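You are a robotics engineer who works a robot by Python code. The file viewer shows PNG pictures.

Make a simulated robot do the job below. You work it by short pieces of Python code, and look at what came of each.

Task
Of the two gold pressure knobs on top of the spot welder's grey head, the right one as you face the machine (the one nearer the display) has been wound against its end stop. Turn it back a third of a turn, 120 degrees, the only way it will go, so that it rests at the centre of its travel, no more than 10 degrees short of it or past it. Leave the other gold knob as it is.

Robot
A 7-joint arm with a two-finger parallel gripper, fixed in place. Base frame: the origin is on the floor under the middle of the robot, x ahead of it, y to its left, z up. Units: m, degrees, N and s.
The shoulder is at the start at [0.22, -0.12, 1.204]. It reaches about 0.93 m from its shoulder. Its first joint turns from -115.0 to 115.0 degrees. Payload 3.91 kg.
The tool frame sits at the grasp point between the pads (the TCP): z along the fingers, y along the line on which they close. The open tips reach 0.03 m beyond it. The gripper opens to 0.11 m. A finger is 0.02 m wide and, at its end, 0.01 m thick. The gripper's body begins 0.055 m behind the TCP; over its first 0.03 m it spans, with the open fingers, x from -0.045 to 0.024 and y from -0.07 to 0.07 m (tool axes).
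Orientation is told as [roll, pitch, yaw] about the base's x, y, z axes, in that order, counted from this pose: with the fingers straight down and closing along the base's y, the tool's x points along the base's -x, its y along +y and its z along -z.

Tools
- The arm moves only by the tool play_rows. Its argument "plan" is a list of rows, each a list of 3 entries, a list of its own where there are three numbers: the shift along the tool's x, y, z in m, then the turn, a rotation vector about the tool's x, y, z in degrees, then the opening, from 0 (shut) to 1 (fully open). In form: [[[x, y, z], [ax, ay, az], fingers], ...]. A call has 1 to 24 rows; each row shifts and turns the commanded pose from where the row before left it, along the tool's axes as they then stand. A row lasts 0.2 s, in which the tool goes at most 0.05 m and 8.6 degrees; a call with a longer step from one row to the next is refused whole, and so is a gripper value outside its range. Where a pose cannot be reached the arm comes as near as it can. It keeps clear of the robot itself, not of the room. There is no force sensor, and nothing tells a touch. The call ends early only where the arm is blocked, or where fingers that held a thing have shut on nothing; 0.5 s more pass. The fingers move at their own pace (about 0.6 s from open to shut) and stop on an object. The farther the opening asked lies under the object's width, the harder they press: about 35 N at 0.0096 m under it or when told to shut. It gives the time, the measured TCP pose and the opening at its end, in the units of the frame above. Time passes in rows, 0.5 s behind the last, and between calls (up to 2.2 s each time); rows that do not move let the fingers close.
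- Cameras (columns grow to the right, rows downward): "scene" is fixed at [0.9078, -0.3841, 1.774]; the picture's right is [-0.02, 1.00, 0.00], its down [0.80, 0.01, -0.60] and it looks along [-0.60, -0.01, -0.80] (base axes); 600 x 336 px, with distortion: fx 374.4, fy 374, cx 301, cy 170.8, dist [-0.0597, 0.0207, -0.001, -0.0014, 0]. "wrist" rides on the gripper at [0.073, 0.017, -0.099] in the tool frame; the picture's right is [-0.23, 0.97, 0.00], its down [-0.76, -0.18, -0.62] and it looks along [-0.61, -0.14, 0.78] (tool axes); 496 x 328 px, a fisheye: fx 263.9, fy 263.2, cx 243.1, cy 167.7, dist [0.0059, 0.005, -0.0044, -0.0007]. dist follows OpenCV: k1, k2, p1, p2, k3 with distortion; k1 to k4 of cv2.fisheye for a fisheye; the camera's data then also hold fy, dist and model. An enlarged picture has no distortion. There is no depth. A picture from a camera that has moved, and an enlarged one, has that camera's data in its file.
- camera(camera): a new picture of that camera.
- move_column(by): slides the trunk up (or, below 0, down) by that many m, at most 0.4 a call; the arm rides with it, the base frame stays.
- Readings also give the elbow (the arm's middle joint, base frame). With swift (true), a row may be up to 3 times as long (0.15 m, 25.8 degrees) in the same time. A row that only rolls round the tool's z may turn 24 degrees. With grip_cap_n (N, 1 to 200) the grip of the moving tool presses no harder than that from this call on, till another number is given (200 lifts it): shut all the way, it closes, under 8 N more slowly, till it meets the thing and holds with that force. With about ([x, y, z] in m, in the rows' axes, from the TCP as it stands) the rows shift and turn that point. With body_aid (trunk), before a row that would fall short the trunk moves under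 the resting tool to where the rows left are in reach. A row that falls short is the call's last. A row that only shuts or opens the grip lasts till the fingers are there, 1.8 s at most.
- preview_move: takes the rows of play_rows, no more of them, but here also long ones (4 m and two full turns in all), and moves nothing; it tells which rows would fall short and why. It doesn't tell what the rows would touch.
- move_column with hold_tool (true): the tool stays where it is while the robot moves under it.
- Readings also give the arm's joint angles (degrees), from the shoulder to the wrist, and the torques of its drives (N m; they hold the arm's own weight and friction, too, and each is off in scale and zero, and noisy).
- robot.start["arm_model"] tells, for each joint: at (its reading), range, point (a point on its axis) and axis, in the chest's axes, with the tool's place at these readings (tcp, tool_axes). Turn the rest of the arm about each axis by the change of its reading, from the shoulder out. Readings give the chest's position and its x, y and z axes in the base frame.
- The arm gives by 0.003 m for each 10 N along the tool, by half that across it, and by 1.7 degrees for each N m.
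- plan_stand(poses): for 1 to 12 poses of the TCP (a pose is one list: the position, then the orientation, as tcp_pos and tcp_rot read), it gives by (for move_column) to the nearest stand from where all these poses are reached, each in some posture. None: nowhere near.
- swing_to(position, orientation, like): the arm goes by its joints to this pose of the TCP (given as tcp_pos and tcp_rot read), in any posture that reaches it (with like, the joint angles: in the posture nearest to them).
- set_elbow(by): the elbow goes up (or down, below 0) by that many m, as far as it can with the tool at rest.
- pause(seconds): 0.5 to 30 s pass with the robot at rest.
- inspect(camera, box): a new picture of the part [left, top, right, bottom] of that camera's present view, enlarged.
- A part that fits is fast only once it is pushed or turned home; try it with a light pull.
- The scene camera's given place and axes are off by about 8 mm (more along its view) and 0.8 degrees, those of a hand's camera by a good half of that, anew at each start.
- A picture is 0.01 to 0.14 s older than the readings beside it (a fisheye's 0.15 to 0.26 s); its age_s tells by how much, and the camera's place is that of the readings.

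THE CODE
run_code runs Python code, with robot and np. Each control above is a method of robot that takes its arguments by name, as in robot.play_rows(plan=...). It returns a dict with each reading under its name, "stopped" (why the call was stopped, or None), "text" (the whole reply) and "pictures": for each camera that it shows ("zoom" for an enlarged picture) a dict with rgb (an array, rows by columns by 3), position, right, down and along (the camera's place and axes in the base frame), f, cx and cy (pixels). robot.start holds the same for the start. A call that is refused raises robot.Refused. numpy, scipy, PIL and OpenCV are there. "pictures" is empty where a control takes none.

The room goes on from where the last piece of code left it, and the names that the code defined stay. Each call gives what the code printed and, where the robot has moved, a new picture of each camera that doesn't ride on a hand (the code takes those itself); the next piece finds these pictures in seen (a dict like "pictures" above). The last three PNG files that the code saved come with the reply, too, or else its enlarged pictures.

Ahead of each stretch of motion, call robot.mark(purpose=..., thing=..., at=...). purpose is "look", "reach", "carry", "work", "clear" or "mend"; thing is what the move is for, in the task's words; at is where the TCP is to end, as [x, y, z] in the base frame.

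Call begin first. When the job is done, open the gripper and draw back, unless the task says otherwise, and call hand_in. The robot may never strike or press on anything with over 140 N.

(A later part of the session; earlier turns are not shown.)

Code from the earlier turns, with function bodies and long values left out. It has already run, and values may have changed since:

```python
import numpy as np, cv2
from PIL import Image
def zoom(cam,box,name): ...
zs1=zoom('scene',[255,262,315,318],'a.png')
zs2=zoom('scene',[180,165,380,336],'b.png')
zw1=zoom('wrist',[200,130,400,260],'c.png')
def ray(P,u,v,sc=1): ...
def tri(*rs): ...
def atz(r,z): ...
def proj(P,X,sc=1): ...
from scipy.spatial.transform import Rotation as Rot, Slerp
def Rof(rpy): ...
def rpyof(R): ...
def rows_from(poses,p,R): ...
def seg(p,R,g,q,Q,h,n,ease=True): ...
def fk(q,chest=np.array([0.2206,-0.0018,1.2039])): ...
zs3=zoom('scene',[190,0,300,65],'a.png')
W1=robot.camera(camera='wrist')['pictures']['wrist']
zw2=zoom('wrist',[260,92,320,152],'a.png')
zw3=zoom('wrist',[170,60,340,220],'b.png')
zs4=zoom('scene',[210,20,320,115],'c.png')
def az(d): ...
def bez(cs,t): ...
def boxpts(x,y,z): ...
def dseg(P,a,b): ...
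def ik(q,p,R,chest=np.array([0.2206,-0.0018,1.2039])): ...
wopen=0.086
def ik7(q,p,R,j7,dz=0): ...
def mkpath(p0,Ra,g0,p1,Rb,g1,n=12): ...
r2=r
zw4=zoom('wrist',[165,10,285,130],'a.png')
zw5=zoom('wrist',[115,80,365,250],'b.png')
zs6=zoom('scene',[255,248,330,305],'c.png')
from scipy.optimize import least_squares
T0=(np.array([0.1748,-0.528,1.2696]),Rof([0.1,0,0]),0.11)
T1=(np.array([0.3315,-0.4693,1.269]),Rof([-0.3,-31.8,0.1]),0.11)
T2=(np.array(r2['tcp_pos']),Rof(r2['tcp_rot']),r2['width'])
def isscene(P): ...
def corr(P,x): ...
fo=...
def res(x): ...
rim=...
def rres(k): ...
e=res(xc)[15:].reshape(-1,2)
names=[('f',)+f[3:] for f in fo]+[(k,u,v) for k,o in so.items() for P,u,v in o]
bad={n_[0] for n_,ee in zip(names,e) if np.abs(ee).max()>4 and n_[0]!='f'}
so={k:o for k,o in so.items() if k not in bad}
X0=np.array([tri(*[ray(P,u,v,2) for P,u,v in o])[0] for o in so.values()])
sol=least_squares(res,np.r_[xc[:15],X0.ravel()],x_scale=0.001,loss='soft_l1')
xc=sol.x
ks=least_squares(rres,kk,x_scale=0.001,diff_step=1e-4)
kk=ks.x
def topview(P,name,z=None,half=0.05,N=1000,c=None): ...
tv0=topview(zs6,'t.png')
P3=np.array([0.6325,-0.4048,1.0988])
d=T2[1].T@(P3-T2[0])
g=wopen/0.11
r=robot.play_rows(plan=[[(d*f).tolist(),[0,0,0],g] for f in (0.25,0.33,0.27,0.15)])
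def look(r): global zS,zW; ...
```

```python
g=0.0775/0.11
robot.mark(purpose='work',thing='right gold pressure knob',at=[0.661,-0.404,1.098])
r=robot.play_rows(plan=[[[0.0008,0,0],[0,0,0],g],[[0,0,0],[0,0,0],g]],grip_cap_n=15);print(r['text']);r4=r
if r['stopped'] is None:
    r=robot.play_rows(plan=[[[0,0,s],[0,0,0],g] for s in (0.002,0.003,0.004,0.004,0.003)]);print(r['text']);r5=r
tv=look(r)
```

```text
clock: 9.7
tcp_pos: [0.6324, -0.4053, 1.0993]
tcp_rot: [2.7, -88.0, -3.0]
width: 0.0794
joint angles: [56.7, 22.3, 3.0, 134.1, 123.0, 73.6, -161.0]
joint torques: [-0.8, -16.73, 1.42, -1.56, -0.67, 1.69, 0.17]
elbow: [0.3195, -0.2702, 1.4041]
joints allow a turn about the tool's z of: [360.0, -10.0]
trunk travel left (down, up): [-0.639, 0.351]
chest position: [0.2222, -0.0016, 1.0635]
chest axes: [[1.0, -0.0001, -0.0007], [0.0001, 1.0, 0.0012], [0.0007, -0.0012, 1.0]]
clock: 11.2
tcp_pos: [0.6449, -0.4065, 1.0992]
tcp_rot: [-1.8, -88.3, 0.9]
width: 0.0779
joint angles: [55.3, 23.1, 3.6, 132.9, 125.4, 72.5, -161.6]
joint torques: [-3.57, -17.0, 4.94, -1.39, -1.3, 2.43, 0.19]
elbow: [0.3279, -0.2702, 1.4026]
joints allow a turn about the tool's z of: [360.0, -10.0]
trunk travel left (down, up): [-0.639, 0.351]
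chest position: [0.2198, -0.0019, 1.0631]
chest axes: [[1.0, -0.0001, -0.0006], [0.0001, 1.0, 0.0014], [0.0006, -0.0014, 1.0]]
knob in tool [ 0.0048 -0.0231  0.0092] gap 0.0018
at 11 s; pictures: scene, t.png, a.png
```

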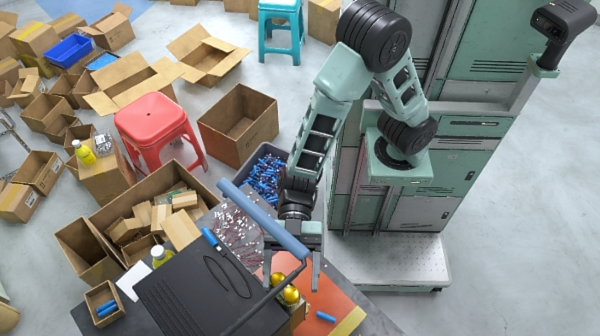

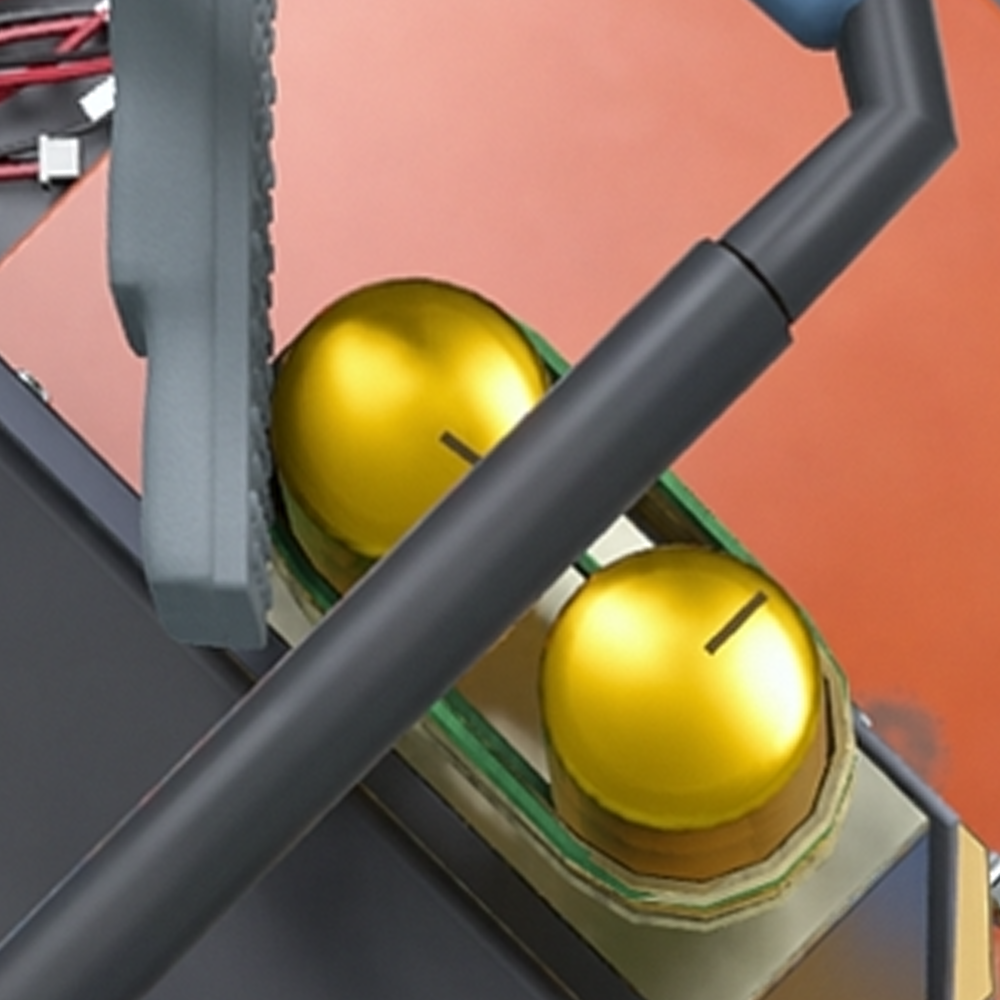

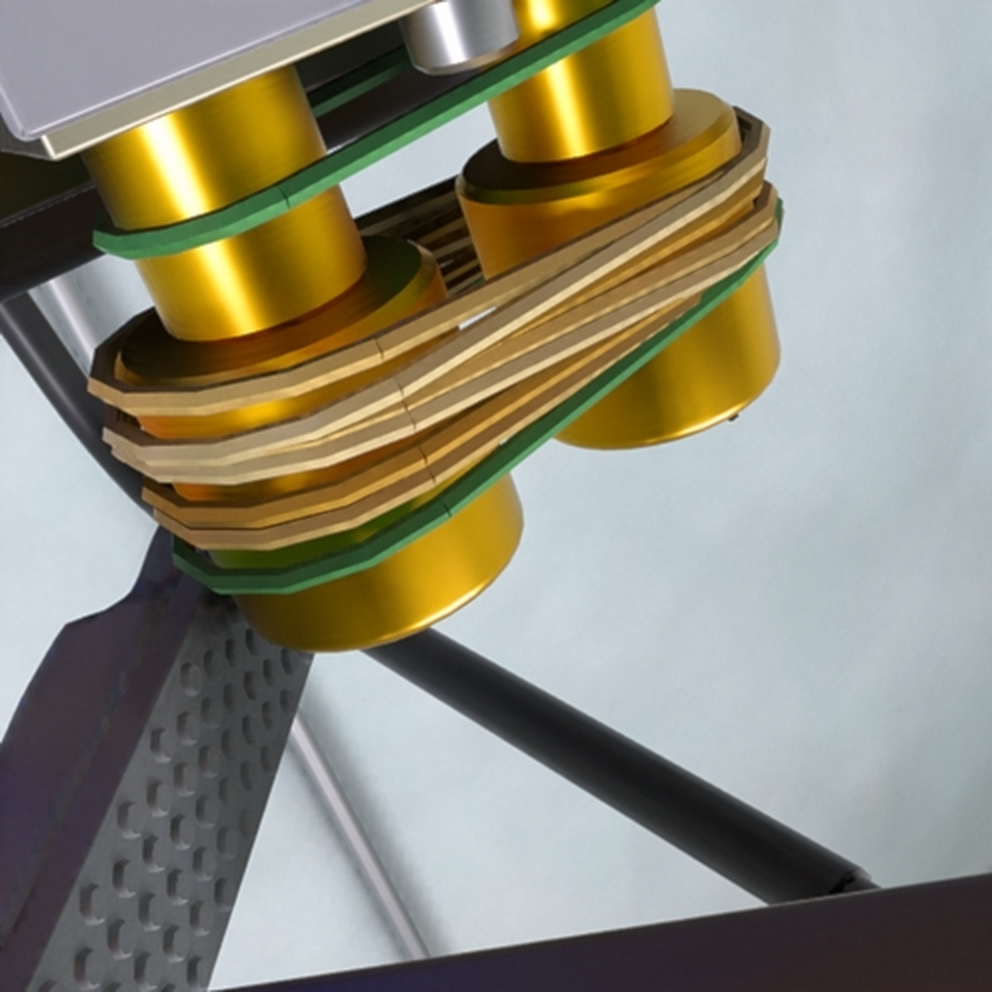

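```python
def markang(tv,c):
    im=tv.astype(float);yy,xx=np.mgrid[:1000,:1000]
    lum=im[...,0];bg=cv2.medianBlur(tv[...,0].copy(),31).astype(float)
    arm=cv2.dilate(cv2.morphologyEx(((im[...,2]>=im[...,0]-5)&(im[...,0]<170)).astype(np.uint8),cv2.MORPH_OPEN,np.ones((13,13))),np.ones((13,13)))>0
    m=(np.hypot(xx-c[0],yy-c[1])<128)&(lum<0.72*bg)&~arm
    n,lab,st,_=cv2.connectedComponentsWithStats(m.astype(np.uint8));m=lab==1+st[1:,4].argmax()
    P=np.stack([yy[m],xx[m]],1).astype(float);mu=P.mean(0);v=np.linalg.svd(P-mu,full_matrices=False)[2][0]
    d=mu-[c[1],c[0]];v=v*np.sign(v@d);return az(v),az(d),int(m.sum())
print('start',markang(tv0,(412,416)),markang(tv0,(681,685)),'now',markang(tv,(412,416)))
r=robot.play_rows(plan=[[[0,y,s],[0,0,0],g] for y,s in ((0.0006,0.002),(0.0004,0.004),(0,0.004),(0,0.004),(0,0.003))]);print(r['text']);r6=r
tv=look(r);print(markang(tv,(412,416)),markang(tv,(681,685)))
```

```text
start (14.1, 16.2, 463) (134.8, 138.4, 834) now (53.1, 56.2, 398)
clock: 12.8
tcp_pos: [0.6637, -0.4074, 1.0978]
tcp_rot: [0.0, -88.2, -0.4]
width: 0.0778
joint angles: [53.7, 24.2, 4.2, 130.7, 126.9, 70.9, -161.3]
joint torques: [-3.54, -17.18, 4.96, -1.8, -1.16, 2.43, 0.16]
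elbow: [0.335, -0.2697, 1.3975]
joints allow a turn about the tool's z of: [360.0, -10.0]
trunk travel left (down, up): [-0.639, 0.351]
chest position: [0.2199, -0.0018, 1.0631]
chest axes: [[1.0, -0.0001, -0.0006], [0.0001, 1.0, 0.0014], [0.0006, -0.0014, 1.0]]
knob in tool [ 0.004  -0.0224 -0.0099] gap 0.0024
(123.5, 127.1, 894) (135.0, 139.1, 832)
at 13 s; pictures: scene, t.png, a.png
```

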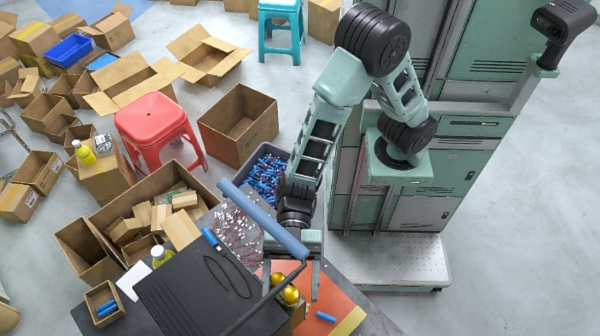

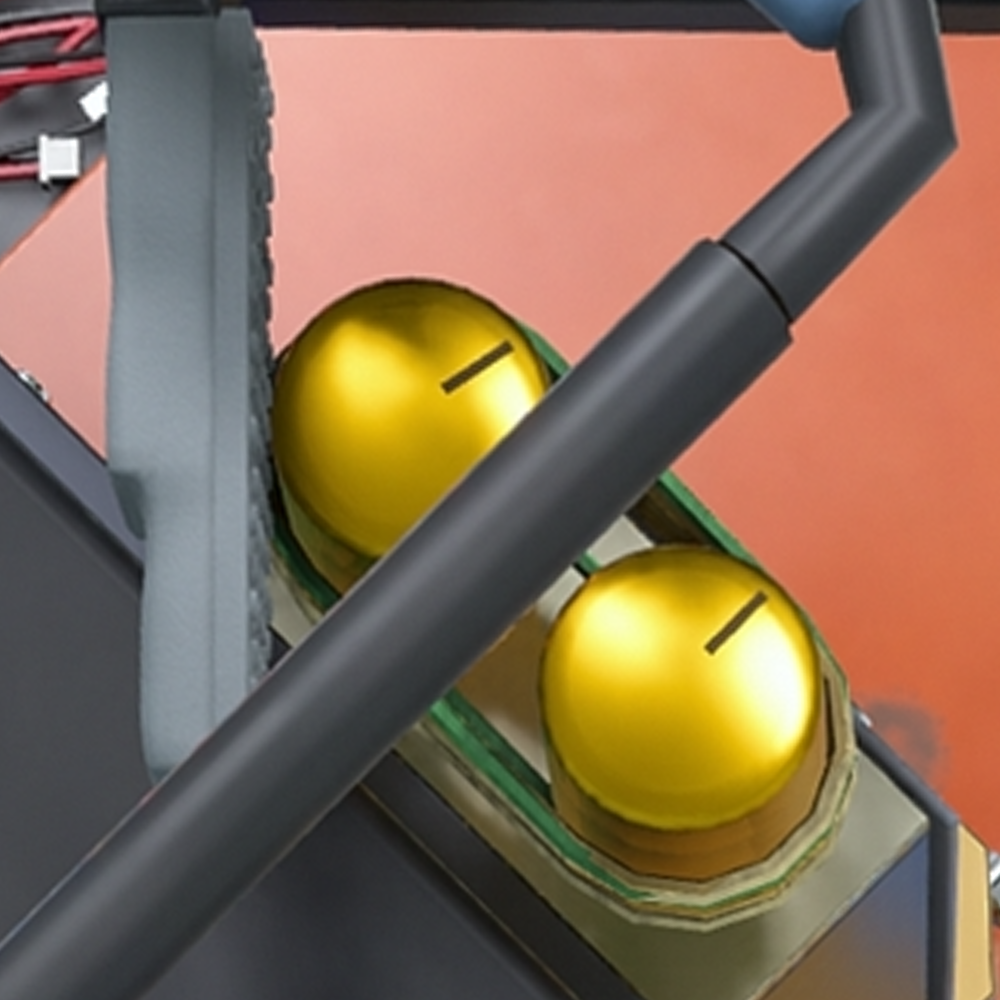

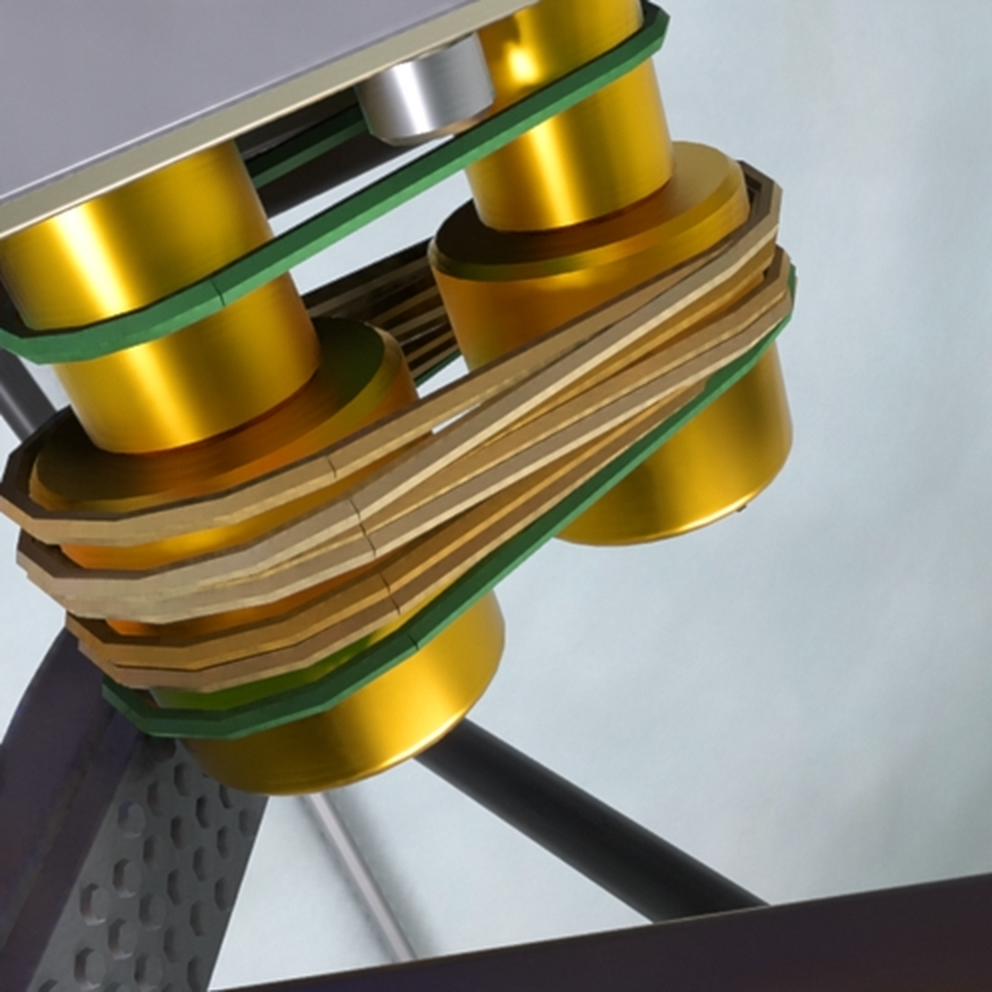

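```python
robot.mark(purpose='work',thing='right gold pressure knob',at=[0.6665,-0.4074,1.0977])
r=robot.play_rows(plan=[[[0,0,0.0028],[0,0,0],g]]);print(r['text']);r7=r
tv=look(r);print(markang(tv,(412,416)),markang(tv,(681,685)))
```

```text
clock: 13.6
tcp_pos: [0.6645, -0.4076, 1.0991]
tcp_rot: [0.3, -88.1, -0.5]
width: 0.0774
joint angles: [53.6, 24.4, 4.3, 130.3, 126.8, 70.8, -161.1]
joint torques: [-2.52, -17.79, 3.85, -1.8, -0.92, 2.34, 0.16]
elbow: [0.3354, -0.2729, 1.3959]
joints allow a turn about the tool's z of: [360.0, -10.0]
trunk travel left (down, up): [-0.639, 0.351]
chest position: [0.2199, -0.0017, 1.0631]
chest axes: [[1.0, 0.0, -0.0007], [0.0, 1.0, 0.0014], [0.0007, -0.0014, 1.0]]
knob in tool [ 0.0053 -0.0222 -0.0107] gap 0.0024
(134.4, 137.6, 816) (135.0, 139.0, 832)
at 14 s; pictures: scene, t.png, a.png
```

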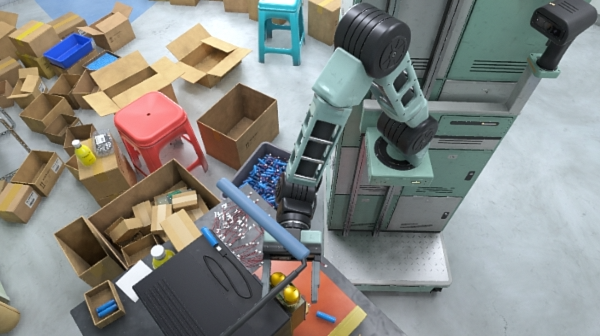

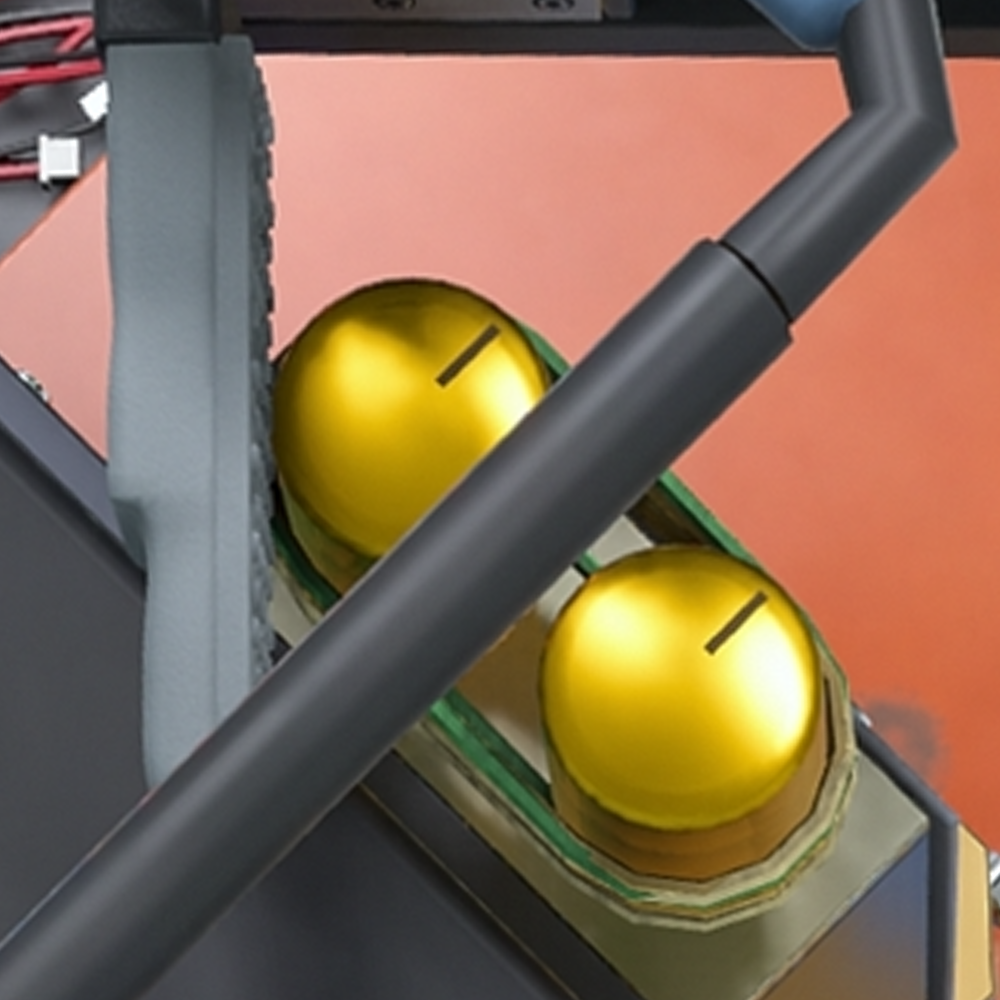

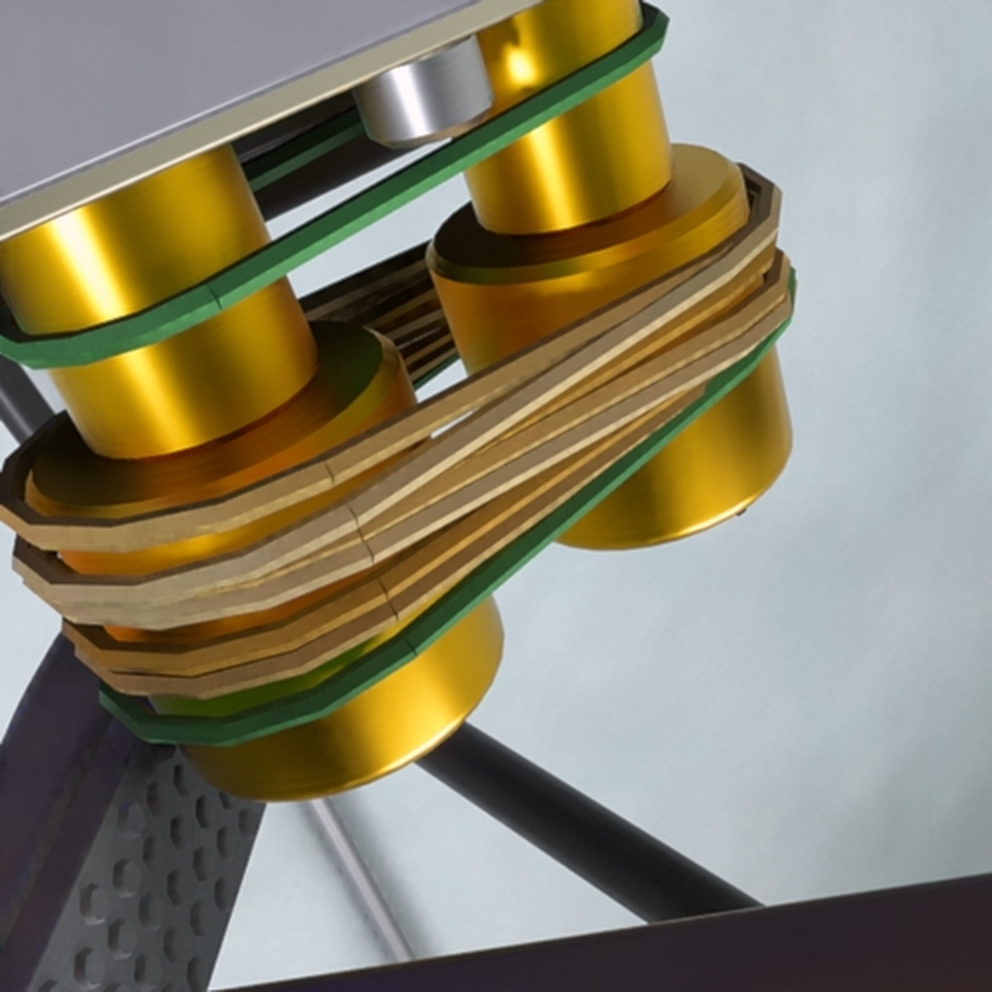

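```python
back=[[[0,0,-s],[0,0,0],1] for s in (0.015,0.03,0.035,0.035,0.025,0.01)]
pv=robot.preview_move(plan=back)['text'];print(pv)
robot.mark(purpose='clear',thing='right gold pressure knob',at=[0.517,-0.404,1.103])
r=robot.play_rows(plan=[[[0,0,0],[0,0,0],1]]);print(r['text'])
tv=look(r);a_=markang(tv,(412,416));print(a_)
if pv.startswith('every') and r['width']>0.1 and abs(a_[0]-134.5)<5:
    r=robot.play_rows(plan=back);print(r['text'])
    tv=look(r);print(markang(tv,(412,416)),markang(tv,(681,685)))
    zE=zoom('scene',[180,165,380,336],'a.png')
    Image.fromarray(robot.camera(camera='wrist')['pictures']['wrist']['rgb']).resize((992,656),Image.LANCZOS).save('w.png')
```

```text
every row is in reach
clock: 14.7
tcp_pos: [0.6671, -0.4025, 1.0984]
tcp_rot: [1.9, -88.1, -1.7]
width: 0.1097
joint angles: [53.4, 24.4, 4.5, 130.3, 126.7, 70.8, -161.1]
joint torques: [0.29, -17.93, 0.07, -2.84, 0.16, 1.55, 0.07]
elbow: [0.3358, -0.2736, 1.3962]
joints allow a turn about the tool's z of: [360.0, -10.0]
trunk travel left (down, up): [-0.639, 0.351]
chest position: [0.2209, 0.0001, 1.0628]
chest axes: [[1.0, 0.0001, -0.0007], [-0.0001, 1.0, 0.0009], [0.0007, -0.0009, 1.0]]
knob in tool [ 0.0047 -0.0272 -0.0135] gap 0.0136
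(134.9, 138.2, 807)
clock: 16.2
tcp_pos: [0.516, -0.4026, 1.1037]
tcp_rot: [2.0, -88.2, -1.8]
width: 0.1097
joint angles: [68.5, 16.9, -4.0, 143.7, 106.5, 83.5, -161.0]
joint torques: [0.37, -13.97, -0.4, -2.12, 0.17, 1.67, 0.06]
elbow: [0.2718, -0.2563, 1.421]
joints allow a turn about the tool's z of: [330.0, -10.0]
trunk travel left (down, up): [-0.639, 0.351]
chest position: [0.2208, -0.0019, 1.0631]
chest axes: [[1.0, 0.0001, -0.0005], [-0.0001, 1.0, 0.0009], [0.0005, -0.0009, 1.0]]
knob in tool [ 0.0052 -0.0276  0.1377] gap 0.0131
(134.9, 138.1, 834) (135.0, 139.1, 835)
a.png (332, 600, 3) {'position': array([ 0.9078, -0.3841,  1.774 ]), 'right': array([-0.0169,  0.9999,  0.    ]), 'down': array([ 0.7983,  0.0135, -0.6022]), 'along': array([-0.6021, -0.0102, -0.7984]), 'f': 713.8, 'cx': 340.4, 'cy': 11.0, 'age_s': 0.037}
at 16 s; pictures: scene, t.png, a.png, w.png
```

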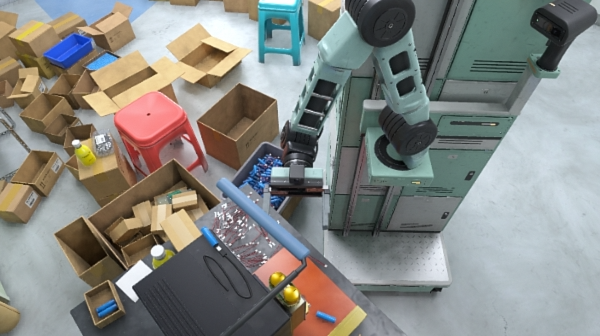

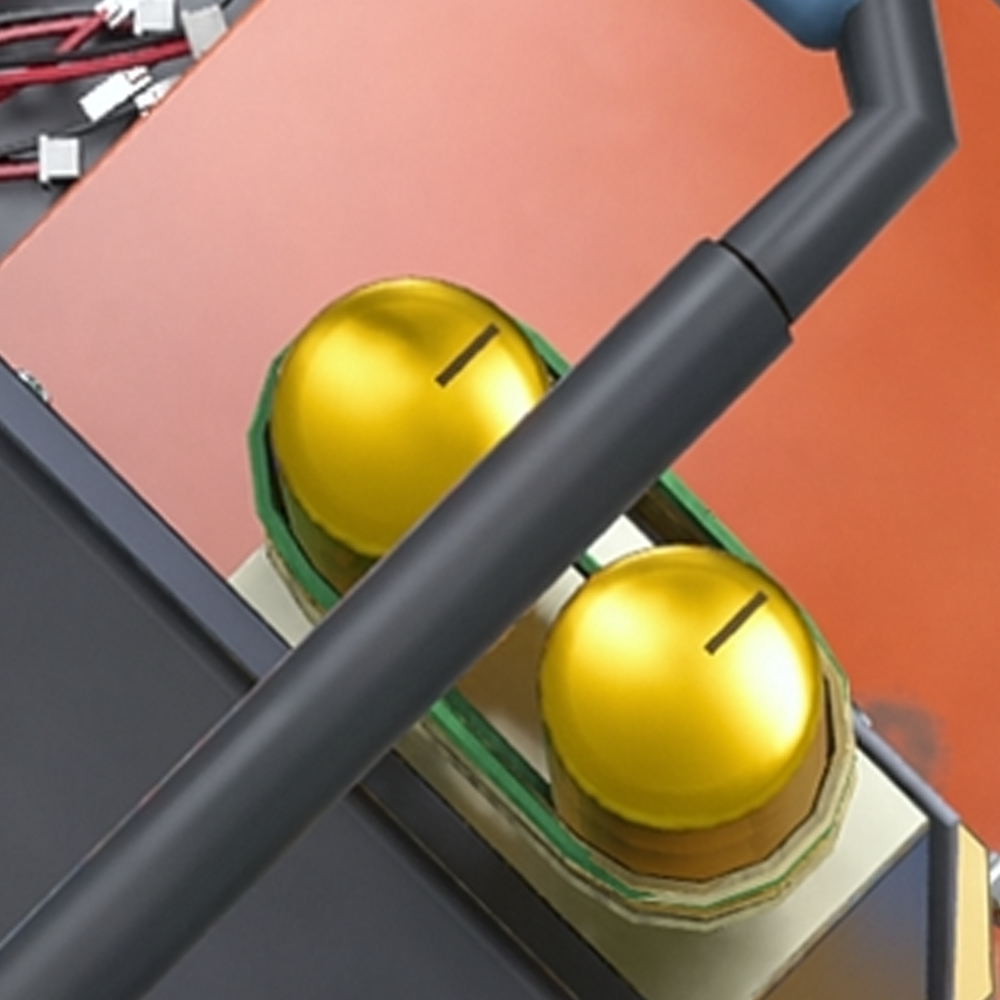

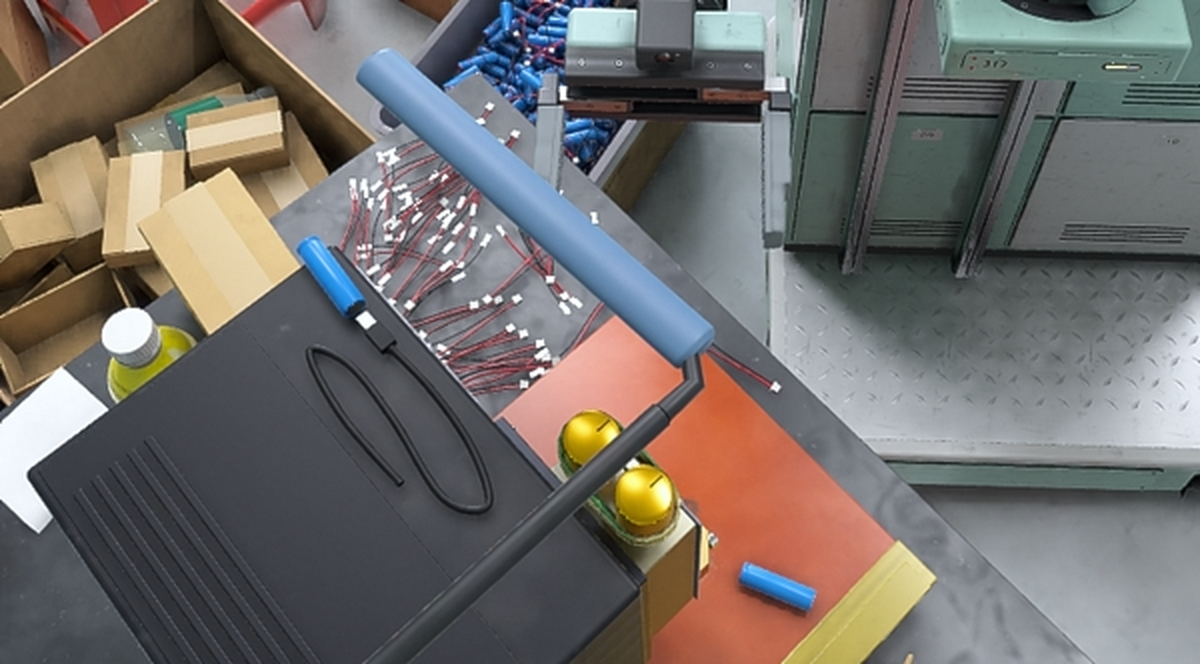

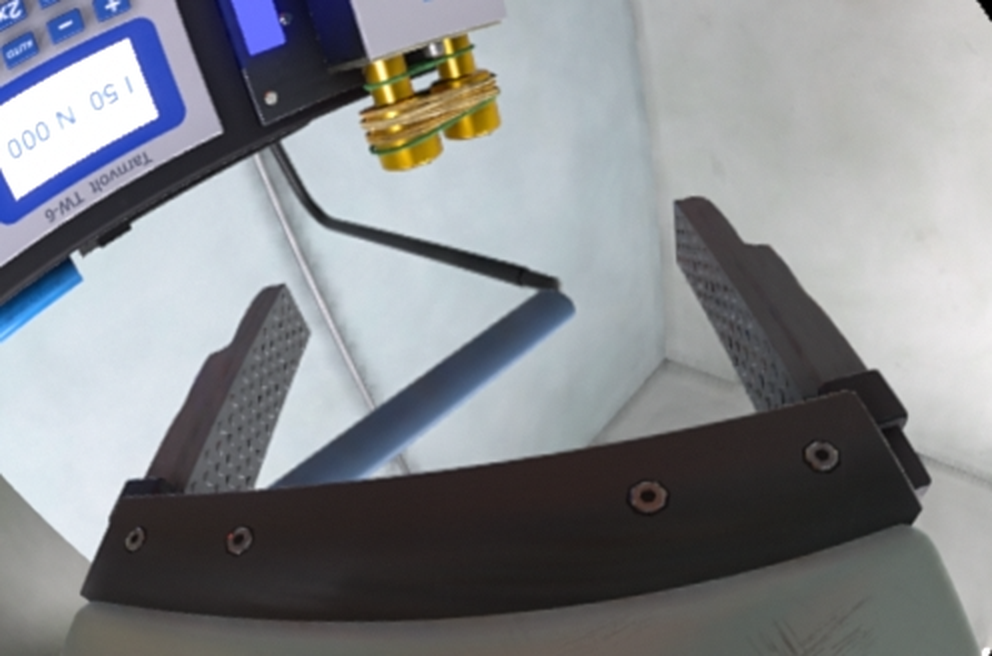

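Request:
hand_in()

```text
Handed in.
```

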